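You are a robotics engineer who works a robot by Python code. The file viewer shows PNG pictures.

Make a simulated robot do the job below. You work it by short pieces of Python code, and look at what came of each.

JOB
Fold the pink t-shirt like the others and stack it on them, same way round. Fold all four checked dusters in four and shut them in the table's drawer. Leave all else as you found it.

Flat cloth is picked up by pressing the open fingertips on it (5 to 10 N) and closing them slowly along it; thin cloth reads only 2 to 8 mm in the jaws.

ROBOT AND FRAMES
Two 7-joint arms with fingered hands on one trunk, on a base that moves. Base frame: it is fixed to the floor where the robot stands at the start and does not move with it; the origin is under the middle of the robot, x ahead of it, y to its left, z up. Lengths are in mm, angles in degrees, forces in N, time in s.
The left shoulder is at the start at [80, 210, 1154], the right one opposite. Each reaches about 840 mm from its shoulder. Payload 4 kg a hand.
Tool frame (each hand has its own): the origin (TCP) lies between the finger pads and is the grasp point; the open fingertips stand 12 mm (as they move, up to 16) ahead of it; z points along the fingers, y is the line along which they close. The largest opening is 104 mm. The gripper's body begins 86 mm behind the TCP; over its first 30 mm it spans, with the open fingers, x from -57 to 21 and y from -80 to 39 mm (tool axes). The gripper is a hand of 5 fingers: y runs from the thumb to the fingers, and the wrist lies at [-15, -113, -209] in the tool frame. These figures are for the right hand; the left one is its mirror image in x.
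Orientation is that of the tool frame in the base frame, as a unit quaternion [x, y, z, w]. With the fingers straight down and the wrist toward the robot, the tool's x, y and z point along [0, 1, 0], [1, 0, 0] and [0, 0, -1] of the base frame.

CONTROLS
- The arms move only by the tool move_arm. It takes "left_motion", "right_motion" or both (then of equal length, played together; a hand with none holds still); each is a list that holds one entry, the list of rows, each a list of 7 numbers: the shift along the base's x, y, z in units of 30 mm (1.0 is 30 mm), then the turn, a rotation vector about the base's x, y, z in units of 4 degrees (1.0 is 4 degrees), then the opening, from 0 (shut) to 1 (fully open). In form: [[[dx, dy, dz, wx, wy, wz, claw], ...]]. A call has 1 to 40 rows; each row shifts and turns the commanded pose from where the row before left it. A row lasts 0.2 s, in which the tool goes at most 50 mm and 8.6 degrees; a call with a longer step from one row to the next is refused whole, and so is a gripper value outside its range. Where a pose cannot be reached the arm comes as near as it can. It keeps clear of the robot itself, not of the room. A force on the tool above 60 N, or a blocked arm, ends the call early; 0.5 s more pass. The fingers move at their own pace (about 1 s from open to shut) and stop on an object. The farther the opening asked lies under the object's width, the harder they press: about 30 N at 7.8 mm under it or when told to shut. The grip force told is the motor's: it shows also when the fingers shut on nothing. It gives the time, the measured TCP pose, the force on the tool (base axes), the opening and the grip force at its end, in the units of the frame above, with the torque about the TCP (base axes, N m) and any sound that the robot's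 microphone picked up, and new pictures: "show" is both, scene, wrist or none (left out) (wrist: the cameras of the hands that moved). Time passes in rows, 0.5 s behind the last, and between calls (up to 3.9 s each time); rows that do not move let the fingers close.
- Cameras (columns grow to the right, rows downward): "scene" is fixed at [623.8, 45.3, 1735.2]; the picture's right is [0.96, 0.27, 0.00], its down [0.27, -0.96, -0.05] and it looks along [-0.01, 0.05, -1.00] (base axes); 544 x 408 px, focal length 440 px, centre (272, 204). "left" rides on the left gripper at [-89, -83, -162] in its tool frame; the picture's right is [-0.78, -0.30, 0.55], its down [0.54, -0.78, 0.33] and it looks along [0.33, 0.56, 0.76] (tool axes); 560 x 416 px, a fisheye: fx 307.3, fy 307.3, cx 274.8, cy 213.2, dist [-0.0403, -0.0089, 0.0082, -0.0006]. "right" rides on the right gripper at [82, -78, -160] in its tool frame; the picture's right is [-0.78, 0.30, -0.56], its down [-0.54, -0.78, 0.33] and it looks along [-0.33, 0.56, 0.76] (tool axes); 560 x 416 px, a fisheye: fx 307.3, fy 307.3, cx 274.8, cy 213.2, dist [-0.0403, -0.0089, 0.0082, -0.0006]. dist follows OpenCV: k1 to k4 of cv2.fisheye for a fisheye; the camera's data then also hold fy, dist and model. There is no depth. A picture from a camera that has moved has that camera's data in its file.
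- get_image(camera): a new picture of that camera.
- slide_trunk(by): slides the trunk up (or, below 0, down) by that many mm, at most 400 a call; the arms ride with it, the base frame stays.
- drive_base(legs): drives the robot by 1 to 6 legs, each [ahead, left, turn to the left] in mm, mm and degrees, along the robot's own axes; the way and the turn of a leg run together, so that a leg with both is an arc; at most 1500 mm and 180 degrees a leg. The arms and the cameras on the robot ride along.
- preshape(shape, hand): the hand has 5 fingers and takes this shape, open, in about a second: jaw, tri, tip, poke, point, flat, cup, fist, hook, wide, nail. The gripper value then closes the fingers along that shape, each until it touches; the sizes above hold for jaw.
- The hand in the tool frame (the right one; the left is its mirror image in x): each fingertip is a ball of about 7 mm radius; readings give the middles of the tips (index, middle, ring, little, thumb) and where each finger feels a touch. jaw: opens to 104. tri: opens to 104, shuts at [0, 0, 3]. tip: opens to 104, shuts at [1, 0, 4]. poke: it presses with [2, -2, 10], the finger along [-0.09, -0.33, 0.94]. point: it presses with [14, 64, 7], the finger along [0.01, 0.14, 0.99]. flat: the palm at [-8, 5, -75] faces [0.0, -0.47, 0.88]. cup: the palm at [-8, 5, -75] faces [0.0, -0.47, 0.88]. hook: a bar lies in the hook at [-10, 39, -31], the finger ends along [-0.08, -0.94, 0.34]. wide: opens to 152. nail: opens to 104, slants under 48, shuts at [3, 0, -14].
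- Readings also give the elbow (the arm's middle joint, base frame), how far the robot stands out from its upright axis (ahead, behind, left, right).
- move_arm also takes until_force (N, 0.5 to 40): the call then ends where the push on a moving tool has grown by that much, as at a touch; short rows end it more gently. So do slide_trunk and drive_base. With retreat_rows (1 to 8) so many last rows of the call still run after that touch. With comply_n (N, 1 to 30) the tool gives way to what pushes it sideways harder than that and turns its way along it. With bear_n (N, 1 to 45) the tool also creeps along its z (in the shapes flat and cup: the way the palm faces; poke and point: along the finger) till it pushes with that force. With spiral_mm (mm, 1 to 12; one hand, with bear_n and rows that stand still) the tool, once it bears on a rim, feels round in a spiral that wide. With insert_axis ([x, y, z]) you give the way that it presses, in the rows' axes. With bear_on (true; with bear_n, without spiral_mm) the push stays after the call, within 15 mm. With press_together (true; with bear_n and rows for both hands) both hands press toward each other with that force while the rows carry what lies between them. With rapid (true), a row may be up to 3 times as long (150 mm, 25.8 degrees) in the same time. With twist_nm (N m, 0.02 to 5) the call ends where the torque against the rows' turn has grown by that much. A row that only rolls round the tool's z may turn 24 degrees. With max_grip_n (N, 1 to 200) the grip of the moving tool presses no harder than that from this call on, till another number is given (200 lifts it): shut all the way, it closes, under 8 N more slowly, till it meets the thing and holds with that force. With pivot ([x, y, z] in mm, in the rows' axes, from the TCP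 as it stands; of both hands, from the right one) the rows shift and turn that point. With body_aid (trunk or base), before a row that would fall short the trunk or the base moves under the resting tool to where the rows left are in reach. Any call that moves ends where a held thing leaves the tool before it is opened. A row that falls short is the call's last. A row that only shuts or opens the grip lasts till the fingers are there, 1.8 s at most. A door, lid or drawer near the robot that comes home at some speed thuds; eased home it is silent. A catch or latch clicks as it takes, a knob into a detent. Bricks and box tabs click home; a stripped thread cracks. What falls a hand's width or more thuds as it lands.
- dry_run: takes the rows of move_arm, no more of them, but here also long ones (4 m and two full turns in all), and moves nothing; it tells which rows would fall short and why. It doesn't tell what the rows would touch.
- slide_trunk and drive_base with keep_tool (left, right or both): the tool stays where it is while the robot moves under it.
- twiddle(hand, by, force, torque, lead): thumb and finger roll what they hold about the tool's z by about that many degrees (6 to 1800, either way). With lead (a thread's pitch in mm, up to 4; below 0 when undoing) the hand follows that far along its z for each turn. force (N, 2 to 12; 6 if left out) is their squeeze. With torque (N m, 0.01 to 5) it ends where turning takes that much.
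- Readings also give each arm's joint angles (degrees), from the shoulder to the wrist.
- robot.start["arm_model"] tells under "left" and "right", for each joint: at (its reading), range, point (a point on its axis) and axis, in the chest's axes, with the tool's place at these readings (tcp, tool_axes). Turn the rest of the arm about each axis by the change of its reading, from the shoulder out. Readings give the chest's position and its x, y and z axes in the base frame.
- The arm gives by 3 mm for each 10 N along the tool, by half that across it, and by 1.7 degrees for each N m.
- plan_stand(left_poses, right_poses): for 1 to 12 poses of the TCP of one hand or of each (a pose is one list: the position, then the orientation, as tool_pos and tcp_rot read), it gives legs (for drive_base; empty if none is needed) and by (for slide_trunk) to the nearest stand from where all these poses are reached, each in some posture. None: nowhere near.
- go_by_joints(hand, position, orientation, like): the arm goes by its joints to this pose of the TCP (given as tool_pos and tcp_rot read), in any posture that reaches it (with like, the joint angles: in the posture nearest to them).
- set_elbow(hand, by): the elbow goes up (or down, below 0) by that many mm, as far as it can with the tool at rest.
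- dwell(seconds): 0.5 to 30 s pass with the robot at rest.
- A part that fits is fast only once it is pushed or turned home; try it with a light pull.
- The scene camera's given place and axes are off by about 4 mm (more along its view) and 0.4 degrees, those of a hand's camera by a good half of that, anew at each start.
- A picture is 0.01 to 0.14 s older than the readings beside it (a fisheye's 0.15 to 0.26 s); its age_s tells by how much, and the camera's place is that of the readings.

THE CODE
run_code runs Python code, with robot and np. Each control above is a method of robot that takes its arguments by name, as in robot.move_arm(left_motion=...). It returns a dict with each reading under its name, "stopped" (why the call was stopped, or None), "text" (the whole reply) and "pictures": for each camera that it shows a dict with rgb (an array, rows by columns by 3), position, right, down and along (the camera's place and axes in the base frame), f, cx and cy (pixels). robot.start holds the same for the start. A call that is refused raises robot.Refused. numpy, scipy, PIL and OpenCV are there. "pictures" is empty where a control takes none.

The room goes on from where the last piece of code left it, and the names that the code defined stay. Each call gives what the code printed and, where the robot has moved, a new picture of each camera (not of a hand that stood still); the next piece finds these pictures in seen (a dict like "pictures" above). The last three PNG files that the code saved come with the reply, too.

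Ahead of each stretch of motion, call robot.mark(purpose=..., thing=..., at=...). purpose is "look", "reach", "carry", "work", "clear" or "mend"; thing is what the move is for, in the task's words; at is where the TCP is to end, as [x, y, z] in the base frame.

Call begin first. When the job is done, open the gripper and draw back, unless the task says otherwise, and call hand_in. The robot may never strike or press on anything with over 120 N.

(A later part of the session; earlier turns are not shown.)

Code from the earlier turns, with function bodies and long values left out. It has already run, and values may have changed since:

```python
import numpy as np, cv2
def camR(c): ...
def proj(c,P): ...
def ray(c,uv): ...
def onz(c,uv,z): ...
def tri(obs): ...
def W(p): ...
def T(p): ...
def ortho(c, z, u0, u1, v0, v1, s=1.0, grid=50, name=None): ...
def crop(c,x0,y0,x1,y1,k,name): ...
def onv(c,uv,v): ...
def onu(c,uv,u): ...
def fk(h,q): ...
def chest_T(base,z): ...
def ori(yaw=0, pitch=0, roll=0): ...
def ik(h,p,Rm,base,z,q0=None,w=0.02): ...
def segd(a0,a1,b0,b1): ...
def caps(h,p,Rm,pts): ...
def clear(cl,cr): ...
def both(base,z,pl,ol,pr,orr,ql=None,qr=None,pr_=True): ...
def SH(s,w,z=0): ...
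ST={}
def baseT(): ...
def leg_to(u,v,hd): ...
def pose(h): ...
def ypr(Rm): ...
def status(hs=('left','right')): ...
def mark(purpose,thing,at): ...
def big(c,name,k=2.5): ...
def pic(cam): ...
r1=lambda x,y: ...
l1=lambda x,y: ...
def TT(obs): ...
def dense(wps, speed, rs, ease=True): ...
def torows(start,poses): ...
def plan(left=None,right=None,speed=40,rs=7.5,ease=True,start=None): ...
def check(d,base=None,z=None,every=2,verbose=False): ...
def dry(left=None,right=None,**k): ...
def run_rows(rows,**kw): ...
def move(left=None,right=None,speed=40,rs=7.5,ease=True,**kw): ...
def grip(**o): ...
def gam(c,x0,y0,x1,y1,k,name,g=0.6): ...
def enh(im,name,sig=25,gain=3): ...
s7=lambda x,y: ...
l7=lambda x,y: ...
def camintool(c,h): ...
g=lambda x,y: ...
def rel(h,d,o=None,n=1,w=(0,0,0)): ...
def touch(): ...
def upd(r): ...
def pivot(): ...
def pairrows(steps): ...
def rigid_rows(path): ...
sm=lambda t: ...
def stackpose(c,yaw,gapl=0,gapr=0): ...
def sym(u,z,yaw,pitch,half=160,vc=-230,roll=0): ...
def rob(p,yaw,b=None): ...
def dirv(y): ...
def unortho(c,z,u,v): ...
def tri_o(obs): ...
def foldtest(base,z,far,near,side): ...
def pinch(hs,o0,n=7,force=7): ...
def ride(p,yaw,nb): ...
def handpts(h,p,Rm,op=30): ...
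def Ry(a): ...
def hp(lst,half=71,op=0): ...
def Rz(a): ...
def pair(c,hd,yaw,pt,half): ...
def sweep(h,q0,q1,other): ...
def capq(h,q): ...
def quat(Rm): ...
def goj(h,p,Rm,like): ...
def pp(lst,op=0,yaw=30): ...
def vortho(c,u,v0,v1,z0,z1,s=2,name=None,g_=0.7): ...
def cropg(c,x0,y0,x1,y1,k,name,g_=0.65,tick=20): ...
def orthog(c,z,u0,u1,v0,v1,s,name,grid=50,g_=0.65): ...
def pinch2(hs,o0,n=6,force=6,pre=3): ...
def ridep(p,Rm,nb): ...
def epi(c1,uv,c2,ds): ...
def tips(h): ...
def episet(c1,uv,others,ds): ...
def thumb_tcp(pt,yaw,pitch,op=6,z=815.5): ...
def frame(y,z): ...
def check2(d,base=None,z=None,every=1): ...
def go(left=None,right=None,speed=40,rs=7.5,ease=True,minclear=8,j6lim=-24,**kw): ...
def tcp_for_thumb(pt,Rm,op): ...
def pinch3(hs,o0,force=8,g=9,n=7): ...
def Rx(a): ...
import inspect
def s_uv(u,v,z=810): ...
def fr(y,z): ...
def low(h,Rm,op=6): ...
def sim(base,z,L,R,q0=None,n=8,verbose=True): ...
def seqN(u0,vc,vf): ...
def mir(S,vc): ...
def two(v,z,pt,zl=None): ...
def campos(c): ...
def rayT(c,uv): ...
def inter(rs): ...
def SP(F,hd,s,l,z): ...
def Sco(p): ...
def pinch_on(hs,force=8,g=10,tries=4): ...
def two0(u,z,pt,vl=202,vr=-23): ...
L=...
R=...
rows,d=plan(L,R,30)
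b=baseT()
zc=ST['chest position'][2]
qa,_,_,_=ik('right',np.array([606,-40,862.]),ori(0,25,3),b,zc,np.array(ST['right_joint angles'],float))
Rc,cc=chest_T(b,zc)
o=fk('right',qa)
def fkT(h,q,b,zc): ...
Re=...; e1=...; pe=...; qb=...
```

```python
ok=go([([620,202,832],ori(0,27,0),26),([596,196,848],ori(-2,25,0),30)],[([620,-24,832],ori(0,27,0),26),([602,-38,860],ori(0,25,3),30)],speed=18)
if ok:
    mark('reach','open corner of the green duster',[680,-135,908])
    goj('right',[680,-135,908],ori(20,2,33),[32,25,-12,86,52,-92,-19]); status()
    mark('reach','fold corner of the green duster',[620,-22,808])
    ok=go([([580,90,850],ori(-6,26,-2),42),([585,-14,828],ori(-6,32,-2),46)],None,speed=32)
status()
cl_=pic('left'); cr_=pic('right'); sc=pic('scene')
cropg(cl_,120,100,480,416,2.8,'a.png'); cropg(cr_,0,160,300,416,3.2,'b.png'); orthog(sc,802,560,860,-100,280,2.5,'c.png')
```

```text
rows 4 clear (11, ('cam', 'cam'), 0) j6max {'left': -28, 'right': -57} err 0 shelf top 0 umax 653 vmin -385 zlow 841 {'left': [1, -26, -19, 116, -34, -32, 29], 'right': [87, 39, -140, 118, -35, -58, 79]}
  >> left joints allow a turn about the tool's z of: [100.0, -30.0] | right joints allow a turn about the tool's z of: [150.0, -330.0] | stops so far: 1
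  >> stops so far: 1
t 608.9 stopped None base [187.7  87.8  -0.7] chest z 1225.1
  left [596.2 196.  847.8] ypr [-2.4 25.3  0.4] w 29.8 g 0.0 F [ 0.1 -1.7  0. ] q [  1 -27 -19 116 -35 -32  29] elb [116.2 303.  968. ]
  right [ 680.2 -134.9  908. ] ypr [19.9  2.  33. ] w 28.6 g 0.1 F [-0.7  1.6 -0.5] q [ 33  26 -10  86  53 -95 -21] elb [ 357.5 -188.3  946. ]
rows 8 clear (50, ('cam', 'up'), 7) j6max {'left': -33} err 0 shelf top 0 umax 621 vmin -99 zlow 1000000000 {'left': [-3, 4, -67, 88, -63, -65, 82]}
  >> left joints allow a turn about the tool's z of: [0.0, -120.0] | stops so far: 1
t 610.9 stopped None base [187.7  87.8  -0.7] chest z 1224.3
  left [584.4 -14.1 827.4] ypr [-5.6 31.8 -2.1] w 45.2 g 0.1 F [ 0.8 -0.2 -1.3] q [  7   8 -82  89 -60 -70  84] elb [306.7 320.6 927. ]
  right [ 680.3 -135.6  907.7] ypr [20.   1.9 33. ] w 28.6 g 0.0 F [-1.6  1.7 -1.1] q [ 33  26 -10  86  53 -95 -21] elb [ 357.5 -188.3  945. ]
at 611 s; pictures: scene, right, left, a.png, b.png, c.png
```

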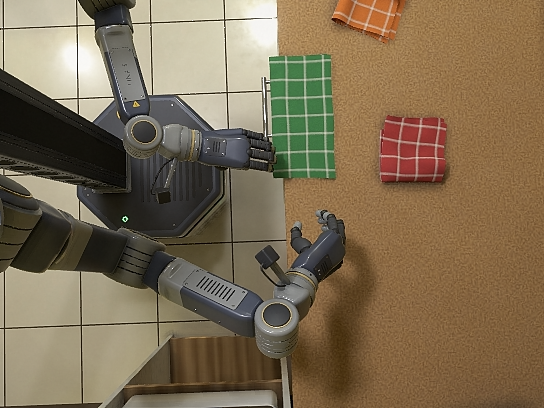

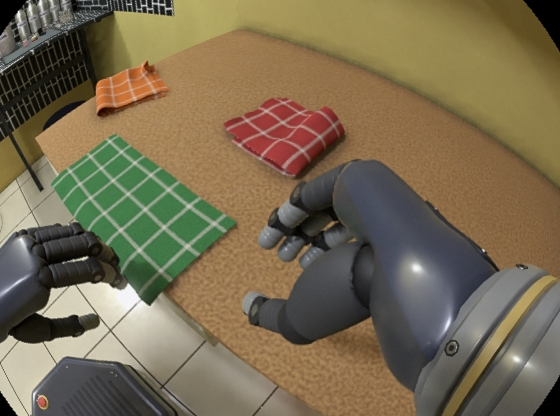

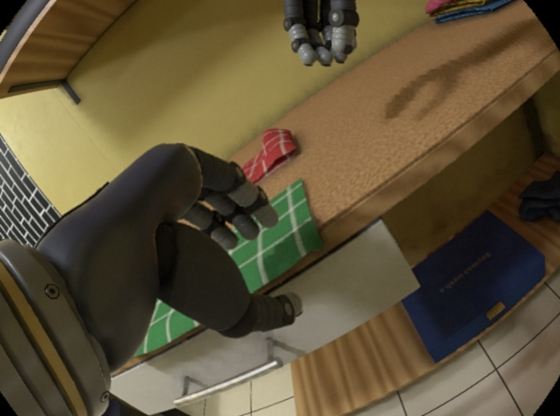

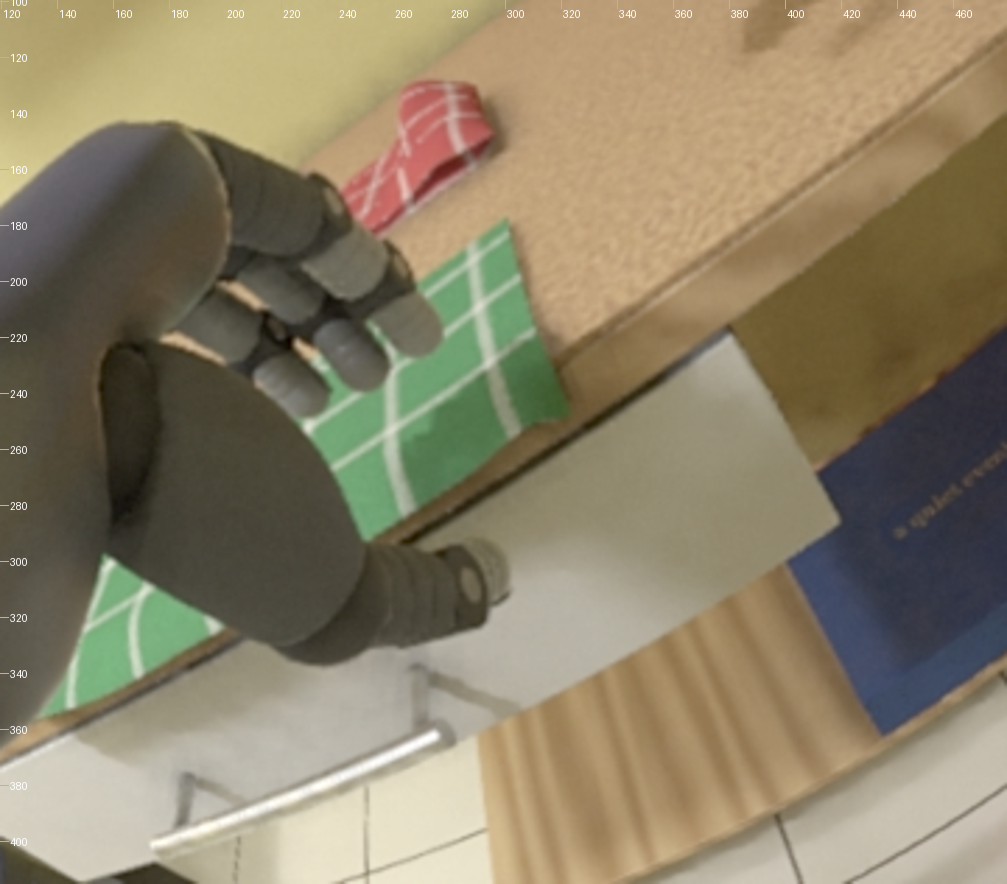

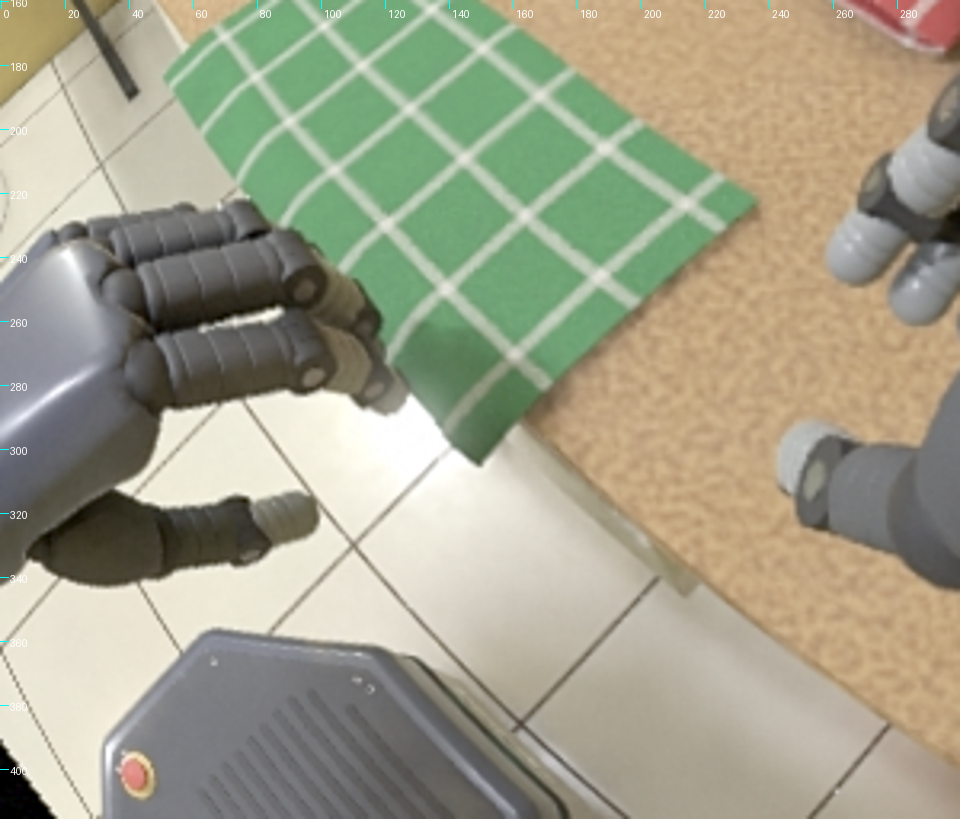

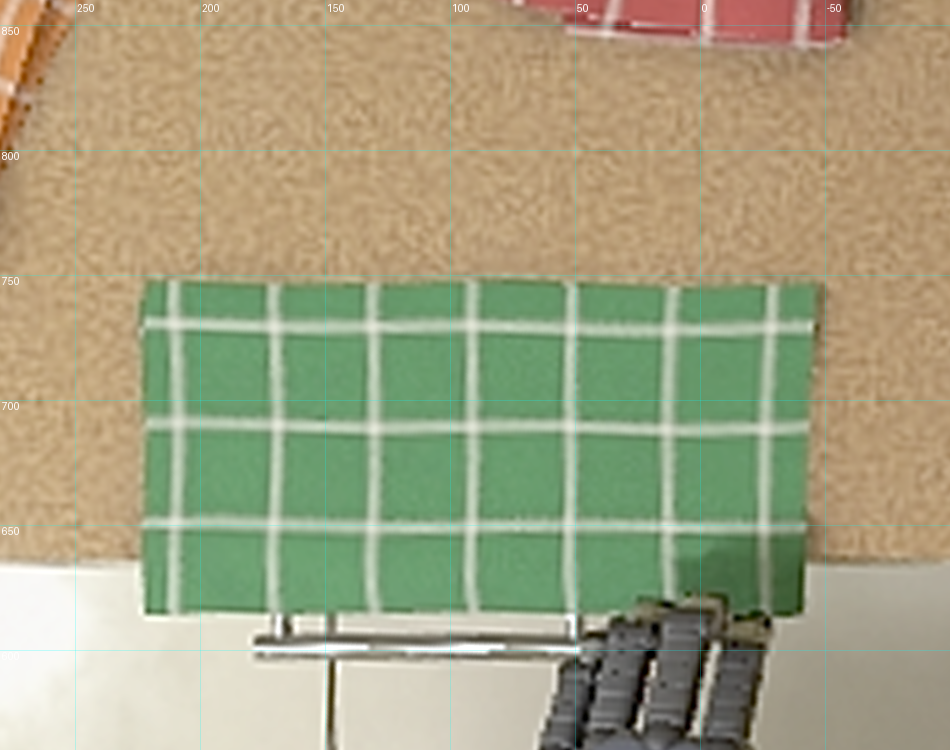

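```python
print(inter([rayT(cl_,(322,247)),rayT(cr_,(150,304))]),inter([rayT(cl_,(303,254)),rayT(cr_,(139,294))]),inter([rayT(cl_,(264,283)),rayT(cr_,(121,273))]))
print('edge',T(onz(cl_,(330,227),799)),T(onz(cr_,(170,297),799)), tips('left')[4])
Rg=ori(-4,35,0)
for op,p in [(46,(628,-19,803)),(34,(632,-19,804)),(20,(634,-19,808)),(4,(636,-19,812.5))]: print(op,np.round(np.array(p)+Rg@[0,-(op/2+8),3]),np.round(np.array(p)+Rg@[0,(op/2+7),4]))
```

```text
(array([616.2, -36.2, 793.5]), [2.0, 2.0]) (array([615.1, -21.8, 798.4]), [2.2, 2.2]) (array([616.6,  17.1, 793.9]), [1.1, 1.1])
edge [622.7 -51.  799. ] [636.5 -47.1 799. ] [559.5 -12.1 808.6]
46 [604. -17. 783.] [655. -21. 817.]
34 [613. -18. 787.] [654. -21. 814.]
20 [621. -18. 795.] [650. -20. 814.]
4 [630. -19. 804.] [646. -20. 814.]
at 611 s; pictures: none, as the robot has not moved
```

```python
ok=go([([596,-17,806],Rg,46),([626,-18,802],Rg,44)],None,speed=18)
mark('work','take the fold corner of the green duster',[632,-18,811])
rows={'left':rel('left',(3,0,1),34)+rel('left',(2,0,3),24)+rel('left',(1,0,3),14)+rel('left',(0,0,2),4)+rel('left',(0,0,0),0,3)}
run_rows(rows,max_grip_n=15); status(('left',)); print(ST['left_fingertips'])
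cl_=pic('left'); cr_=pic('right')
cropg(cl_,180,160,400,380,4.4,'a.png'); cropg(cr_,20,180,260,400,4,'b.png')
```

```text
rows 5 clear (49, ('cam', 'up'), 0) j6max {'left': -71} err 0 shelf top 0 umax 655 vmin -114 zlow 812 {'left': [-6, 19, -76, 75, -56, -72, 94]}
  >> left joints allow a turn about the tool's z of: [120.0, -100.0] | stops so far: 1
  >> left joints allow a turn about the tool's z of: [120.0, -100.0] | stops so far: 1
t 615.1 stopped None base [187.7  87.8  -0.7] chest z 1224.4
  left [632.1 -17.6 811.6] ypr [-4.2 34.8 -0.3] w 0.0 g 14.9 F [ 1.6 -2.5  0.4] q [ -4  18 -75  78 -56 -72  92] elb [359.6 308.8 937. ]
[[-5.0, 2.4, 3.6], [11.3, 3.8, 5.1], [27.4, -0.3, 0.4], [42.8, 1.2, -12.1], [0.0, -11.9, 3.8]]
at 615 s; pictures: scene, left, a.png, b.png
```

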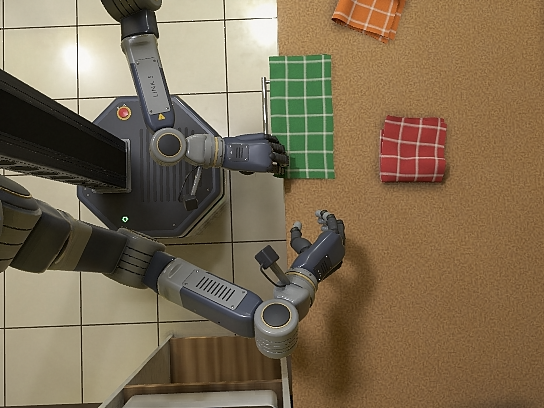

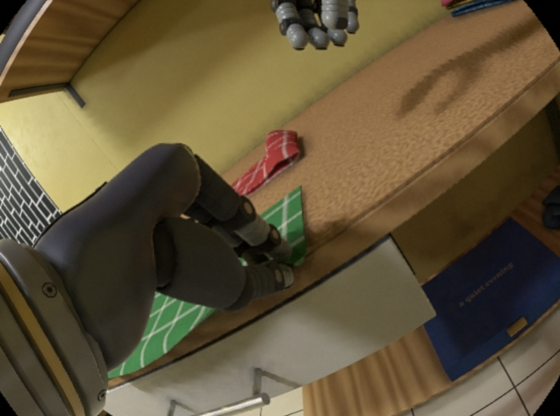

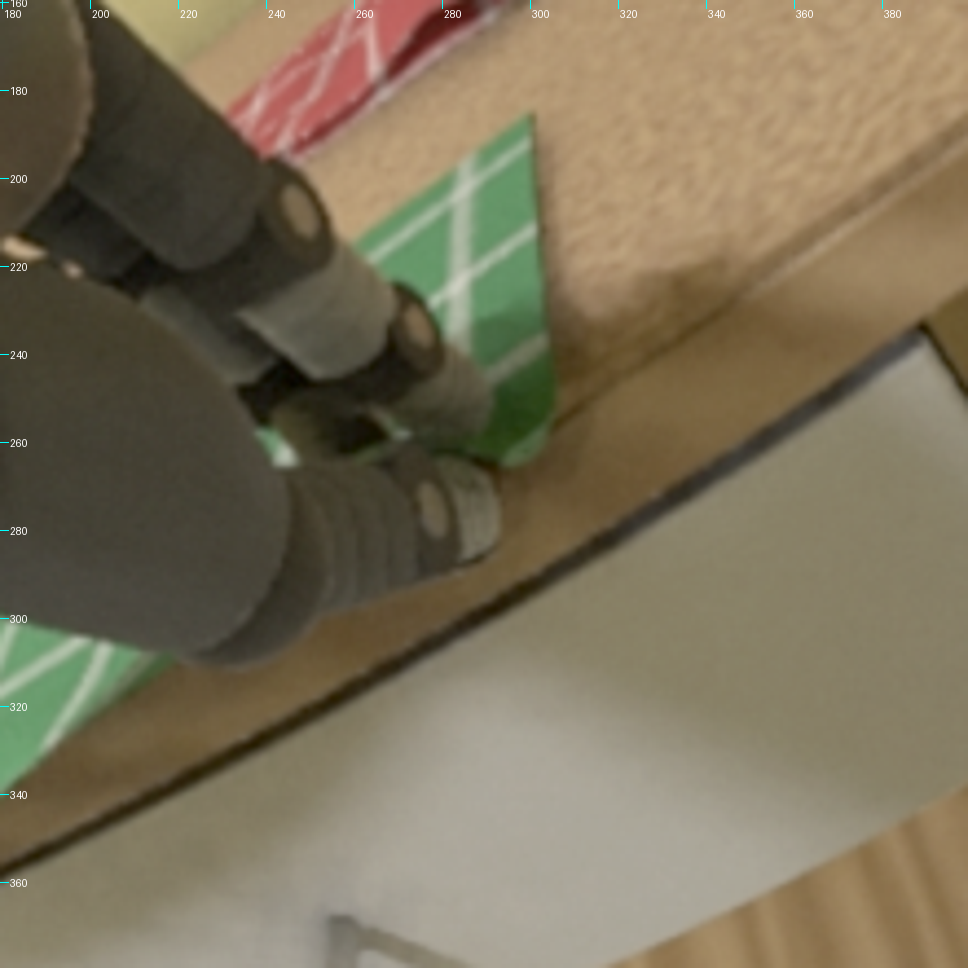

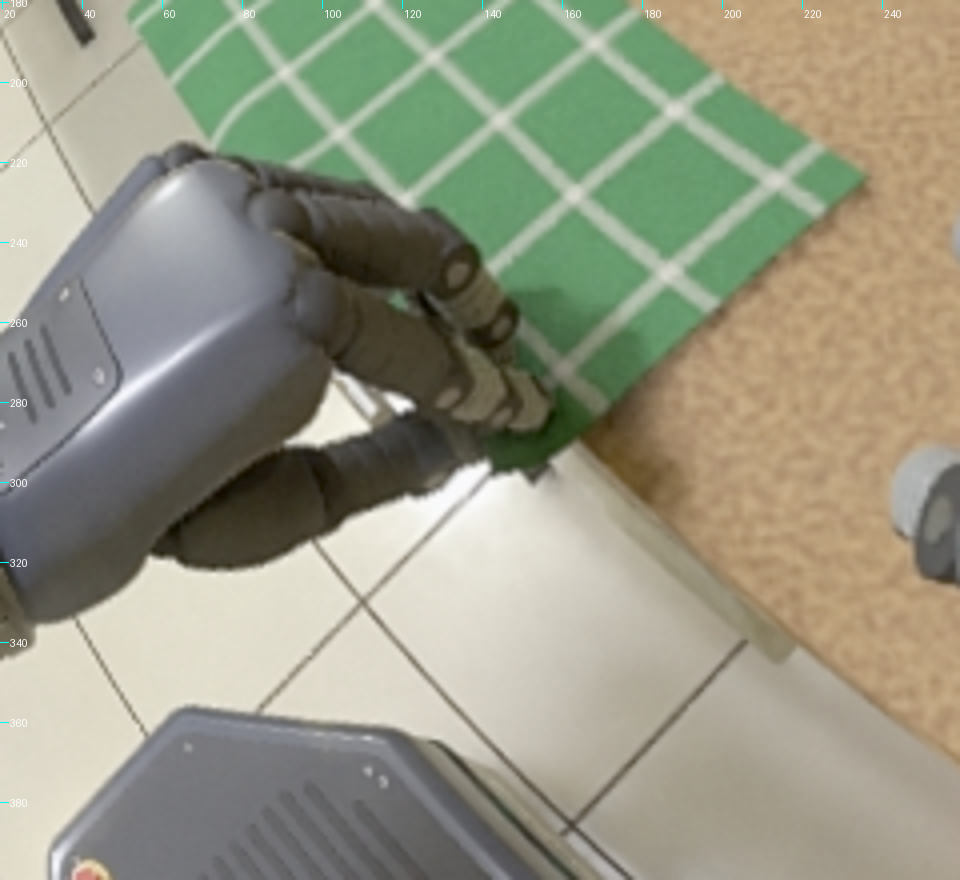

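```python
mark('work','second fold of the green duster',[640,72,916])
L=[([632,-14,832],ori(-2,30,-6),0),([636,25,880],ori(10,14,-28),0),([640,72,916],ori(24,0,-52),0)]
ok=go(L,None,speed=18)
status()
cl_=pic('left'); cr_=pic('right'); sc=pic('scene')
cropg(cr_,0,60,300,360,3.3,'a.png'); cropg(cl_,160,140,440,416,3.5,'b.png'); orthog(sc,802,560,860,-100,280,2.5,'c.png')
```

```text
rows 10 clear (76, ('cam', 'up'), 0) j6max {'left': -45} err 0 shelf top 0 umax 673 vmin -106 zlow 831 {'left': [30, -12, -51, 113, -6, -45, 61]}
  >> left joints allow a turn about the tool's z of: [30.0, -110.0] | stops so far: 1
t 618.1 stopped None base [187.7  87.8  -0.7] chest z 1224.3
  left [640.2  71.8 915.1] ypr [ 24.2   0.4 -51.6] w 0.0 g 15.2 F [-0.  -1.5  0.2] q [ 32 -14 -53 114  -6 -45  59] elb [190.9 267.4 936. ]
  right [ 680.4 -135.5  907.8] ypr [20.   1.9 33. ] w 28.6 g 0.0 F [-1.9  1.8 -2. ] q [ 33  26 -10  86  53 -95 -21] elb [ 358.5 -188.6  945.9]
at 618 s; pictures: scene, left, a.png, b.png, c.png
```

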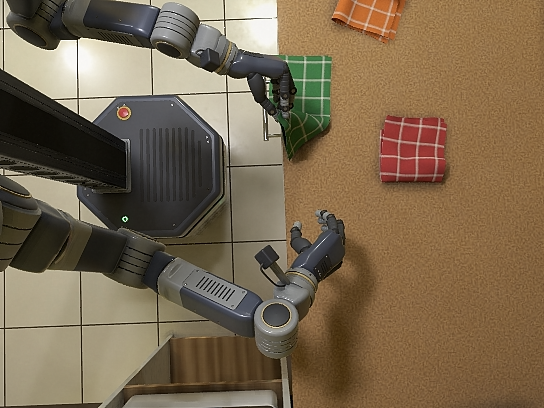

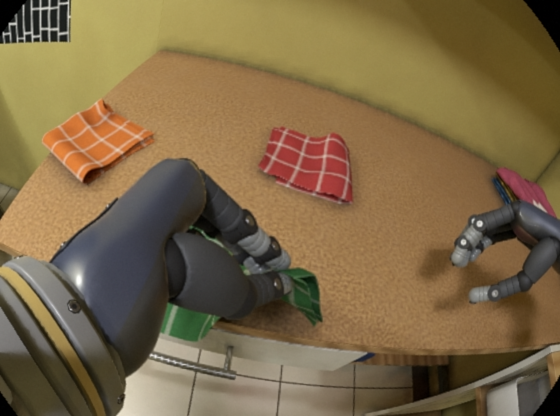

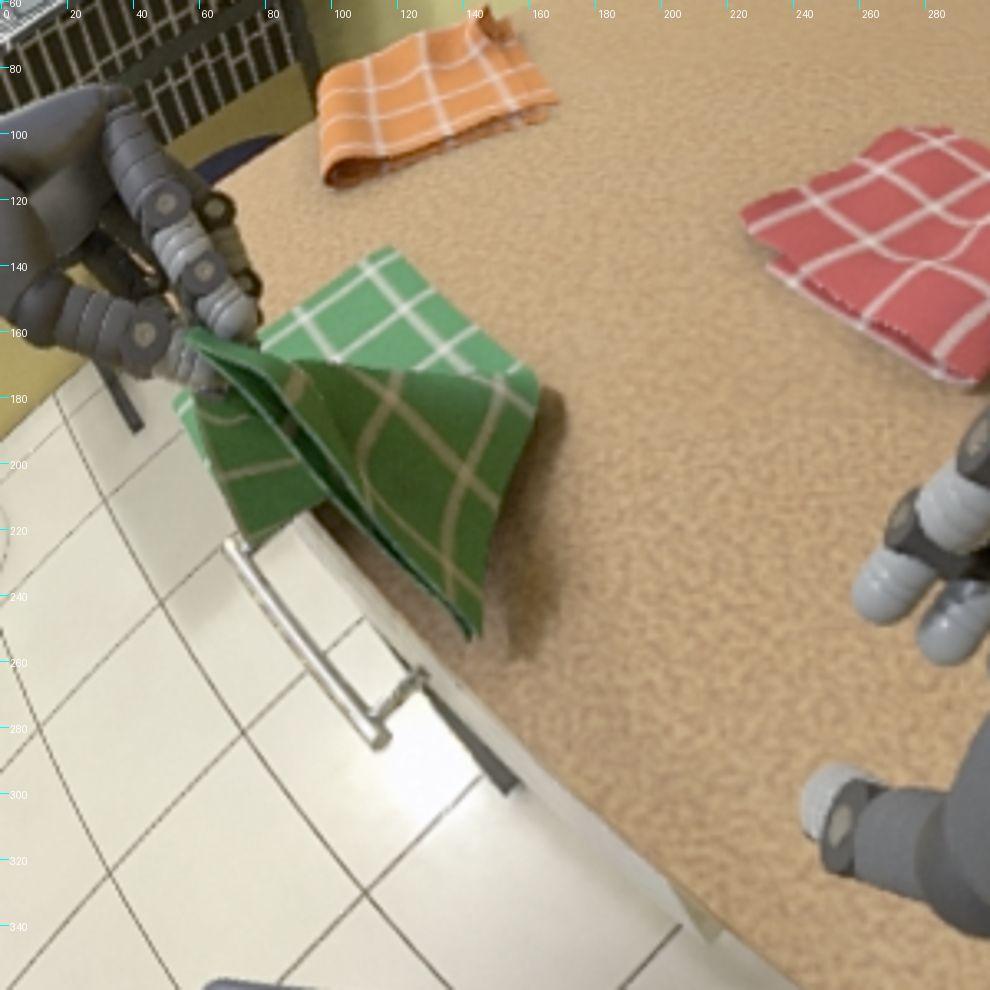

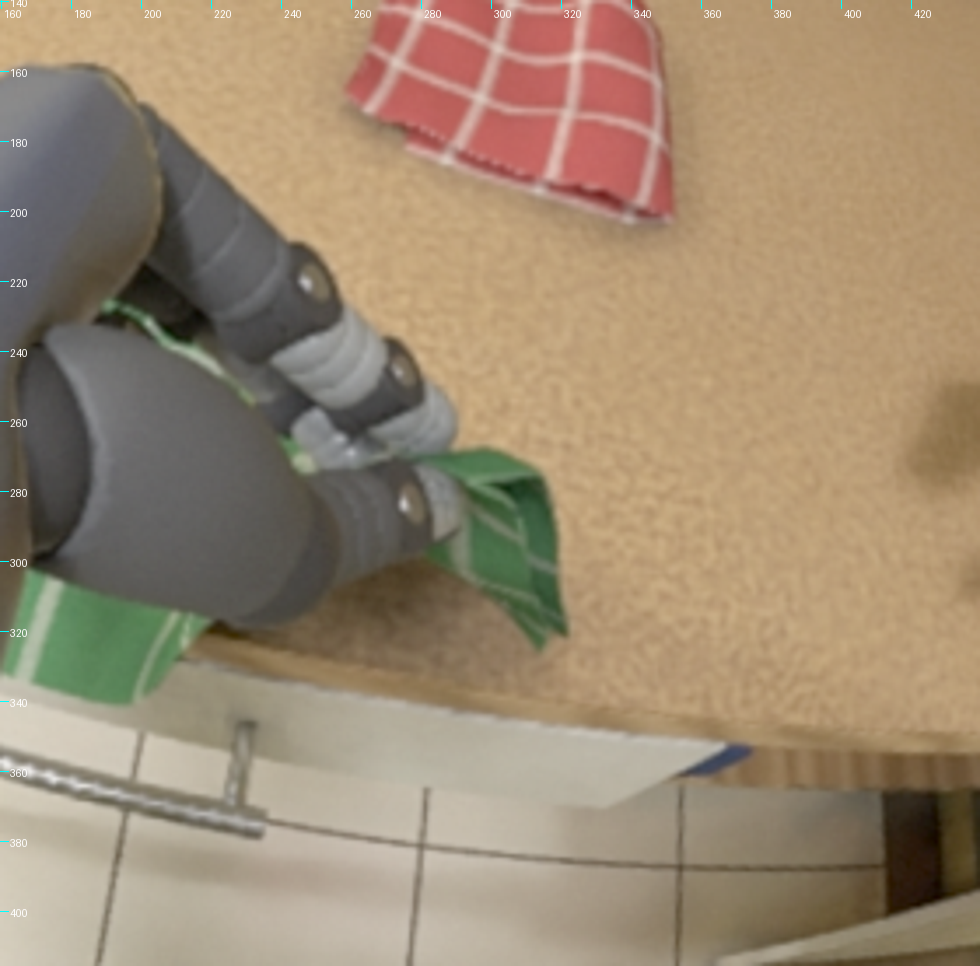

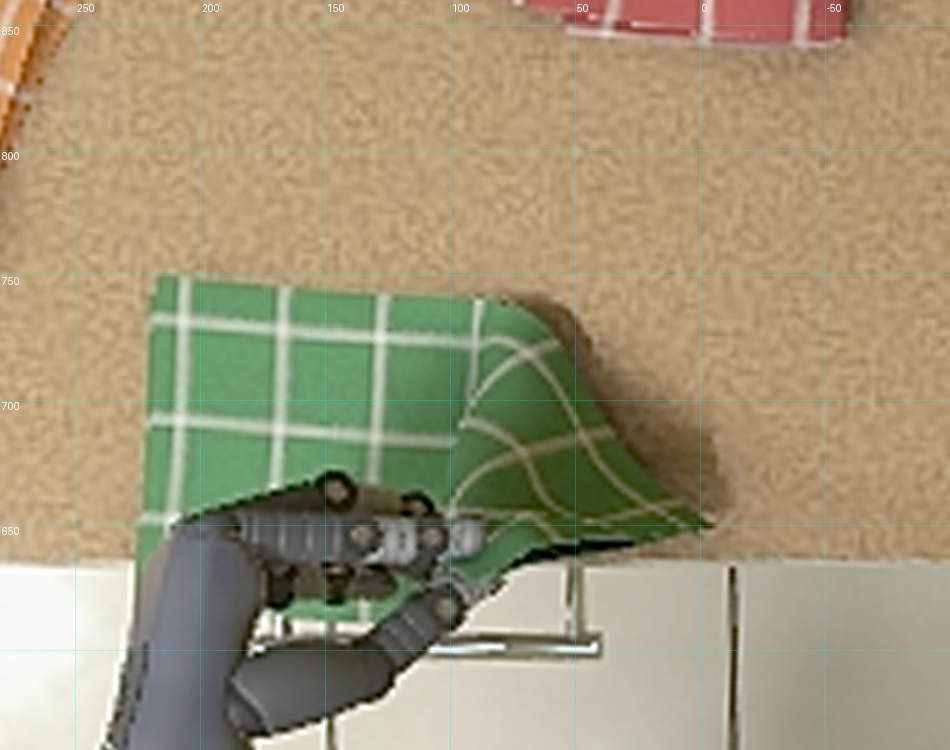

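```python
def sray(u,v,z=802): 
    o=campos(sc); return o,np.array([u,v+3,z])-o
print('tipA',inter([rayT(cr_,(145,252)),rayT(cl_,(322,321)),sray(650,-6)]))
print('tipB',inter([rayT(cr_,(142,254)),rayT(cl_,(314,325))]))
print('corner',inter([rayT(cr_,(56,162)),sray(616,100)]))
print('x16',inter([rayT(cr_,(137,232)),sray(655,19)]))
print('x56',inter([rayT(cr_,(141,203)),sray(684,47)]))
print('x16b',inter([rayT(cr_,(111,204)),sray(653,57)]))
print('open56',inter([rayT(cr_,(151,212)),sray(686,35)]))
```

```text
tipA (array([649.3,  -4.6, 823.8]), [1.0, 1.0, 1.8])
tipB (array([646.7,   2. , 817. ]), [0.0, 0.0])
corner (array([621.2,  68.7, 927.5]), [6.3, 6.3])
x16 (array([655.2,  16. , 832.9]), [1.8, 1.8])
x56 (array([682.6,  43.2, 832.6]), [1.2, 1.2])
x16b (array([651.9,  47.4, 857.4]), [1.7, 1.7])
open56 (array([685.8,  33.8, 820.7]), [1.5, 1.5])
at 618 s; pictures: none, as the robot has not moved
```

```python
Rg=fr((0.92,-0.32,0.22),(0.37,0.62,-0.69)); pg=np.array([655,22,838.])
mark('reach','open corner of the green duster',pg)
ok=go(right=[(pg-Rg[:,2]*50,Rg,34),(pg,Rg,34)],speed=24)
status()
cl_=pic('left'); cr_=pic('right')
cropg(cr_,100,100,400,400,3.2,'a.png'); cropg(cl_,220,180,440,400,4.4,'b.png')
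```

```text
rows 9 clear (39, ('fing', 'fing'), 6) j6max {'right': -29} err 0 shelf top 0 umax 736 vmin -331 zlow 826 {'right': [29, -16, -31, 101, 29, -29, 7]}
  >> right joints allow a turn about the tool's z of: [90.0, -190.0] | stops so far: 1
t 620.4 stopped None base [187.7  87.8  -0.7] chest z 1224.3
  left [640.2  72.5 915.2] ypr [ 24.2   0.4 -51.6] w 0.0 g 15.5 F [-0.4 -1.  -0.2] q [ 32 -14 -53 114  -6 -45  59] elb [192.2 268.1 936. ]
  right [654.8  22.6 838.3] ypr [-18.7  12.4  44.9] w 33.5 g 0.1 F [-1.4  3.2 -1.5] q [ 26 -17 -28 102  29 -29   8] elb [169.2 -84.8 943. ]
at 620 s; pictures: scene, right, a.png, b.png
```

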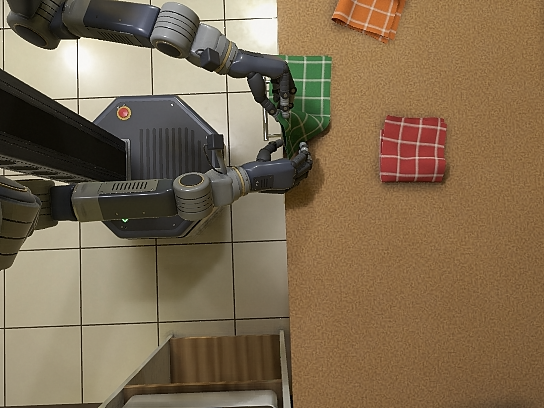

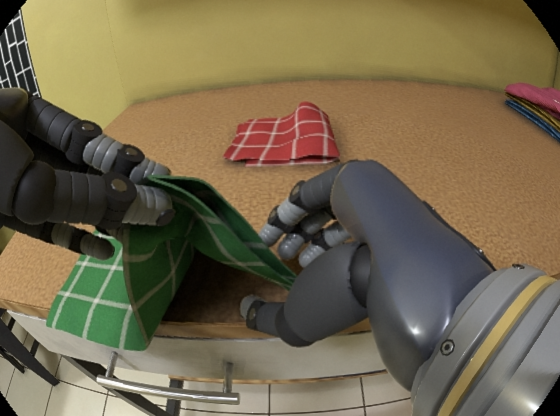

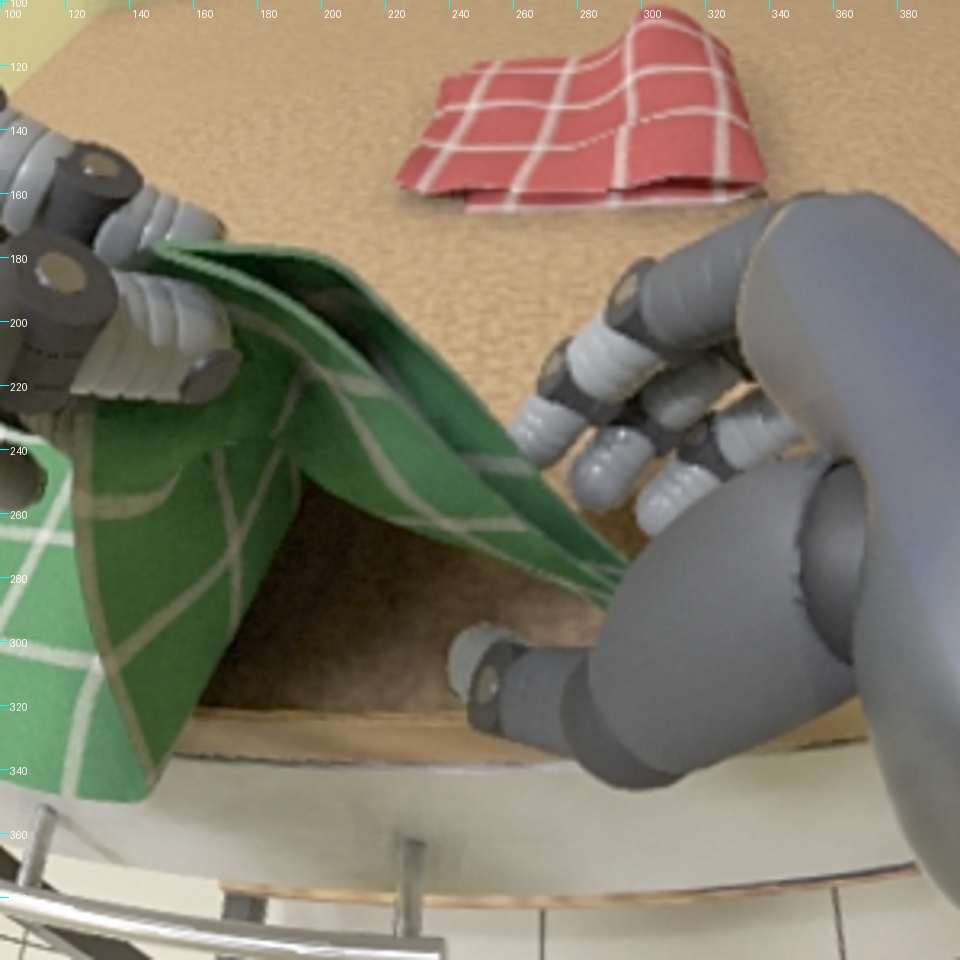

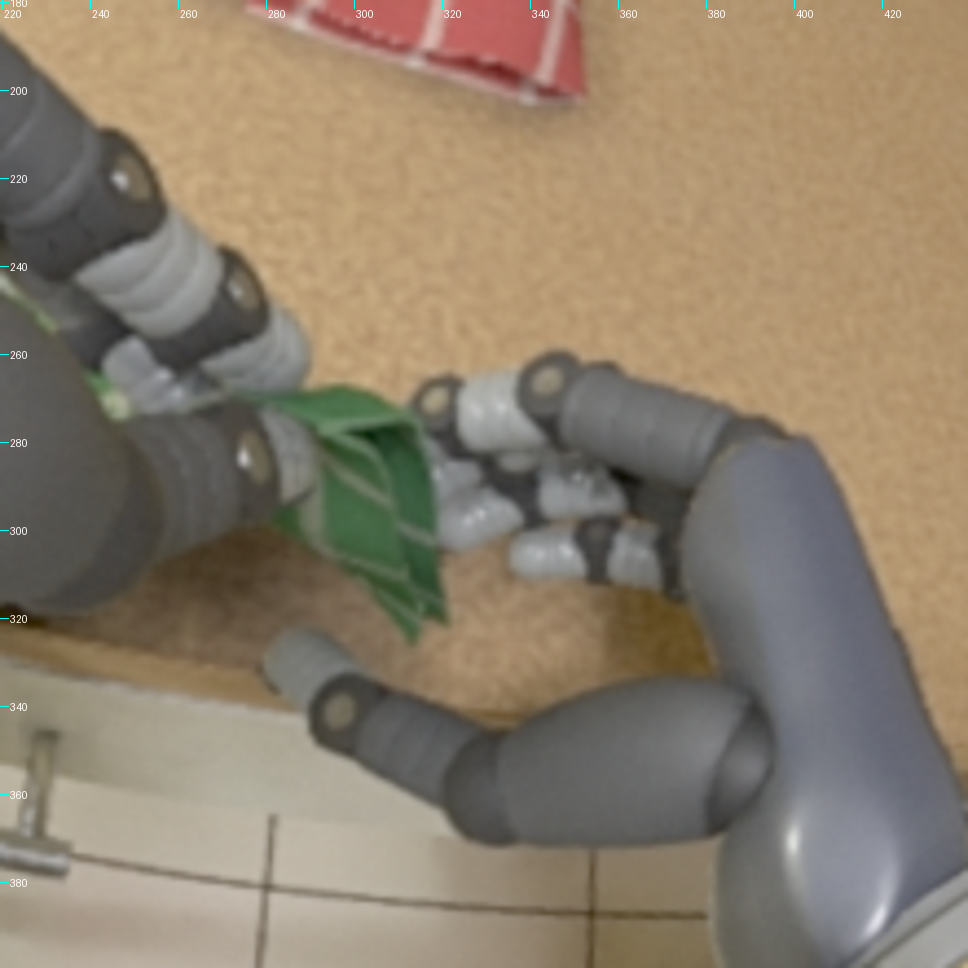

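```python
grip(right=[22,10,0,0,0],max_grip_n=14); status(('right',))
mark('work','second fold of the green duster',[728,170,826])
L=[([634,52,884],ori(42,0,-52),0),([633,62,872],ori(58,0,-53),0),([635,118,872],Rx(-15)@ori(78,0,-55),0),([638,162,840],Rx(-32)@ori(84,0,-47),0)]
R=[([695,12,856],ori(14,6,34),0),([718,45,860],ori(48,2,16),0),([725,116,860],ori(76,-12,0),0),([728,170,826],ori(87,-26,-12),0)]
print([round(np.linalg.norm(np.array(a[0])-b[0])) for a,b in zip(L,R)])
ok=go(L,R,speed=18)
status()
cl_=pic('left'); cr_=pic('right'); sc=pic('scene')
cropg(cr_,20,80,380,416,2.8,'a.png'); cropg(cl_,140,100,480,416,3,'b.png'); orthog(sc,805,560,860,-100,280,2.5,'c.png')
```

```text
>> right joints allow a turn about the tool's z of: [90.0, -190.0] | stops so far: 1
t 622.7 stopped None base [187.7  87.8  -0.7] chest z 1224.3
  right [654.8  22.4 838.3] ypr [-18.8  12.5  44.8] w 7.4 g 14.7 F [-1.7  3.3 -1.3] q [ 26 -17 -28 102  29 -29   8] elb [169.2 -84.8 943. ]
[78, 88, 91, 91]
rows 19 clear (12, ('cam', 'cam'), 18) j6max {'left': -32, 'right': -34} err 0 shelf top 0 umax 794 vmin -243 zlow 831 {'left': [64, -39, -66, 106, -47, -48, 116], 'right': [-17, 59, -52, 42, 42, -73, -46]}
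  >> left joints allow a turn about the tool's z of: [180.0, -80.0] | right joints allow a turn about the tool's z of: [70.0, -30.0] | stops so far: 1
t 627.5 stopped None base [187.7  87.8  -0.7] chest z 1224.6
  left [637.7 161.7 840.8] ypr [ 83.  -32.1 -51. ] w 0.0 g 14.7 F [ 0.1 -0.7  1.7] q [ 47 -23 -66 107 -43 -60 133] elb [173.4 219.5 951. ]
  right [728.8 169.6 826. ] ypr [ 87.1 -26.  -12. ] w 5.5 g 13.9 F [ 0.  -3.5  0.5] q [-16  57 -50  45  40 -74 -45] elb [ 506.4  -71.3 1051. ]
at 627 s; pictures: scene, right, left, a.png, b.png, c.png
```

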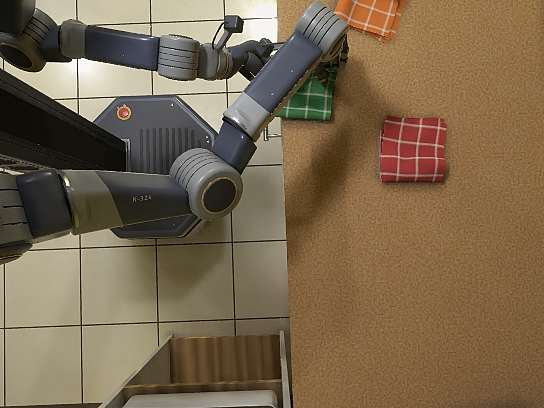

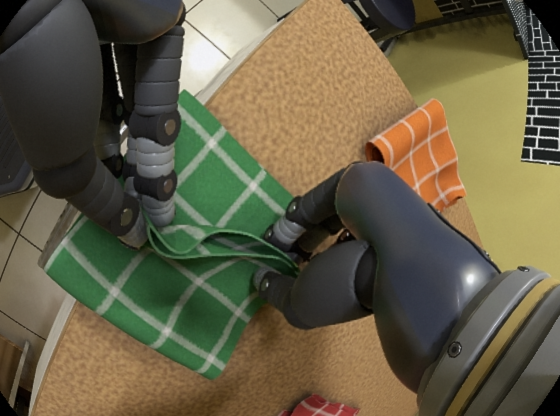

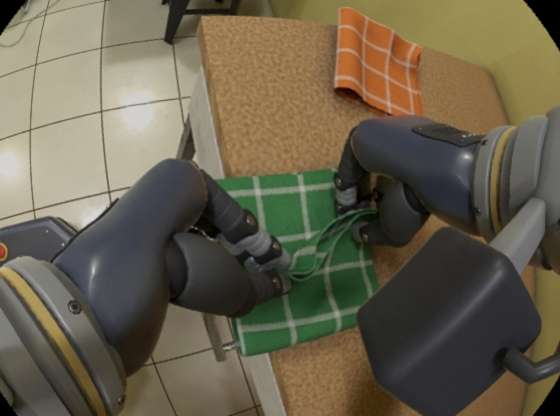

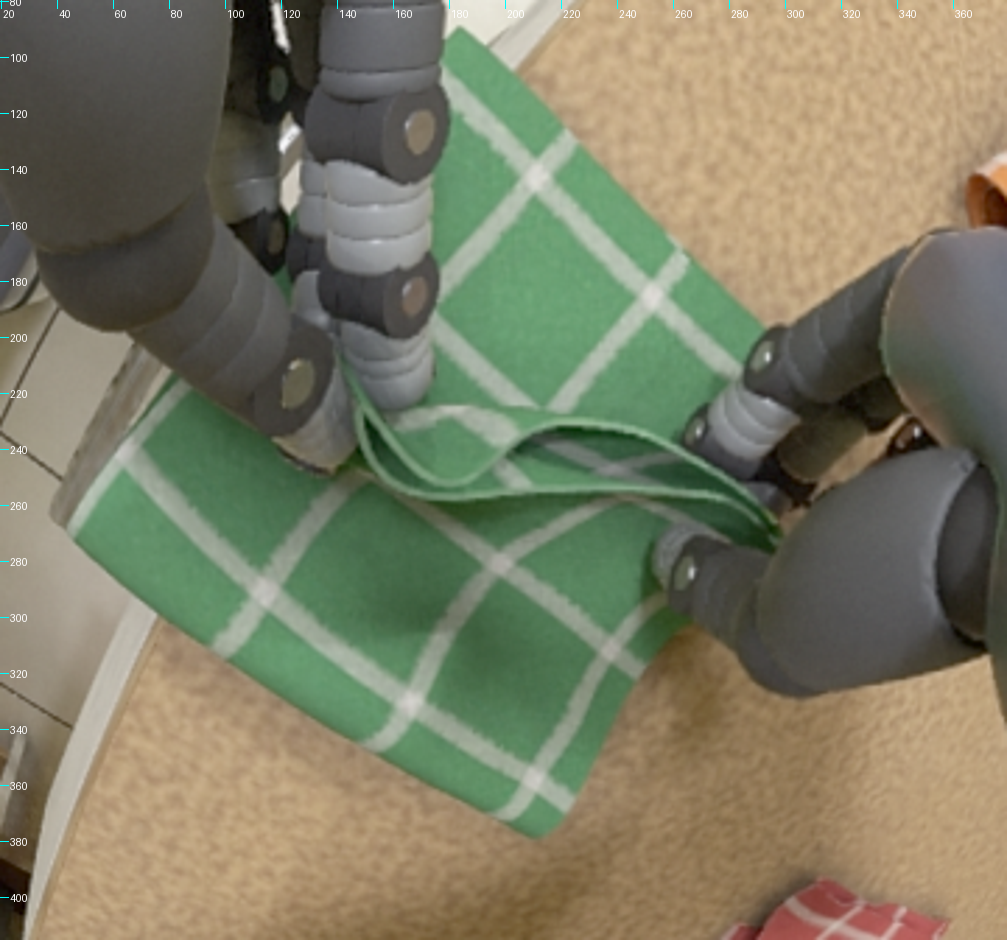

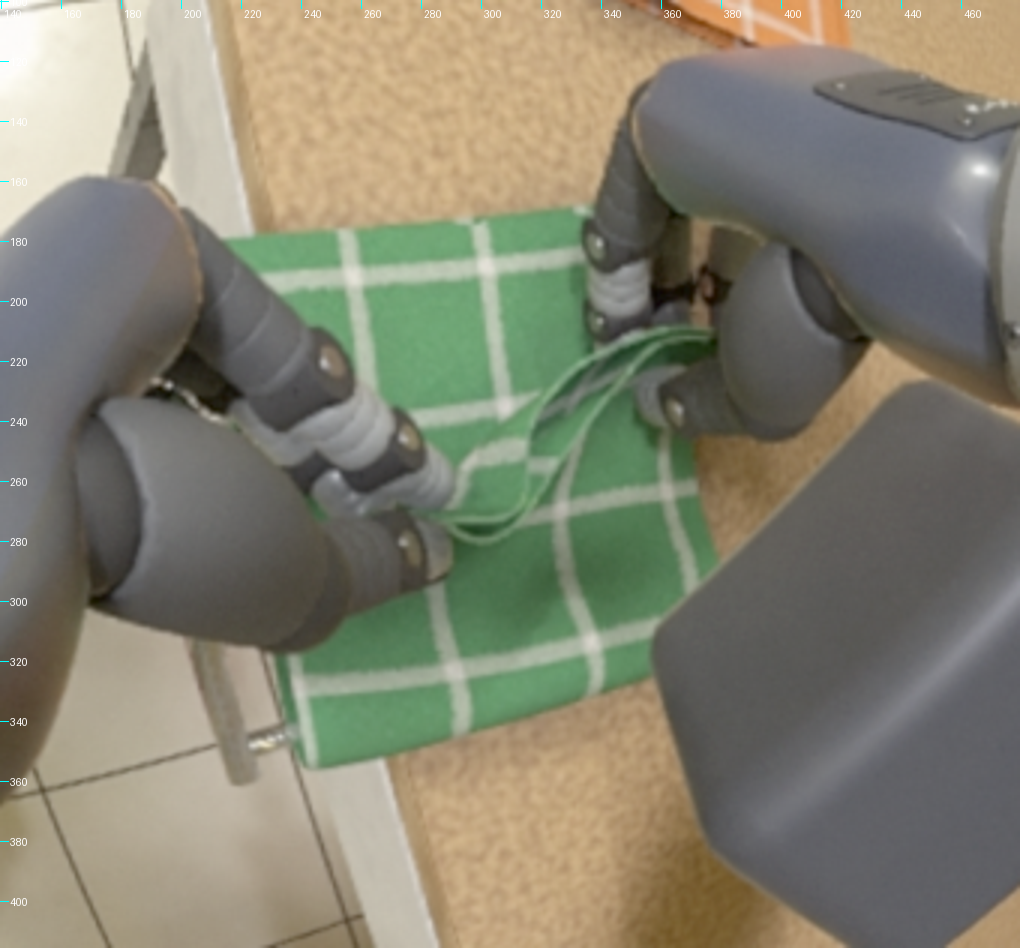

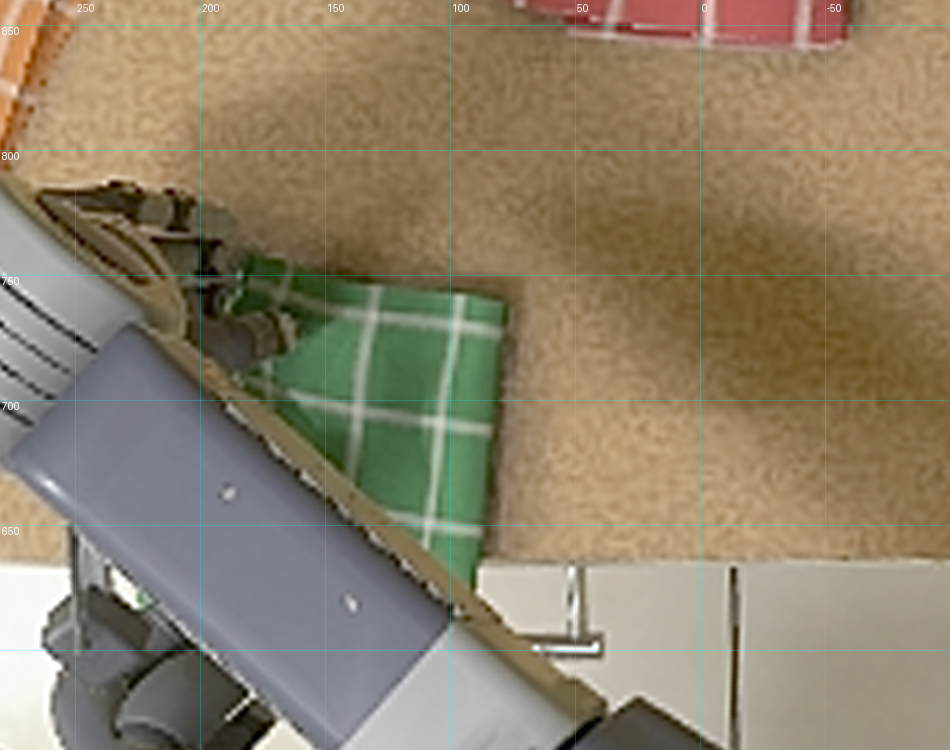

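```python
Rl=Rx(-32)@ori(84,0,-49); Rr=ori(87,-26,-12)
ok=go([([637,189,840],Rl,0)],[([727,199,826],Rr,0)],speed=10)
status()
cl_=pic('left'); cr_=pic('right'); sc=pic('scene')
orthog(cr_,812,560,800,40,280,3.5,'a.png',grid=20); orthog(cl_,812,560,800,40,280,3.5,'b.png',grid=20)
```

```text
rows 4 clear (14, ('cam', 'cam'), 0) j6max {'left': -56, 'right': -71} err 0 shelf top 0 umax 778 vmin -186 zlow 832 {'left': [45, -23, -58, 108, -40, -56, 129], 'right': [-23, 61, -49, 35, 41, -71, -46]}
  >> left joints allow a turn about the tool's z of: [180.0, -80.0] | right joints allow a turn about the tool's z of: [80.0, -20.0] | stops so far: 1
t 628.8 stopped None base [187.7  87.8  -0.7] chest z 1224.9
  left [636.7 189.8 839.3] ypr [ 82.7 -32.1 -52.5] w 0.0 g 14.9 F [-0.2 -1.1  1.2] q [ 42 -23 -56 109 -39 -56 130] elb [163.2 223.8 954. ]
  right [726.  199.4 826. ] ypr [ 87.  -26.  -11.9] w 5.5 g 13.8 F [ 0.6 -1.9  0.5] q [-22  60 -49  38  40 -72 -44] elb [ 507.4  -45.3 1063. ]
at 629 s; pictures: scene, right, left, a.png, b.png
```

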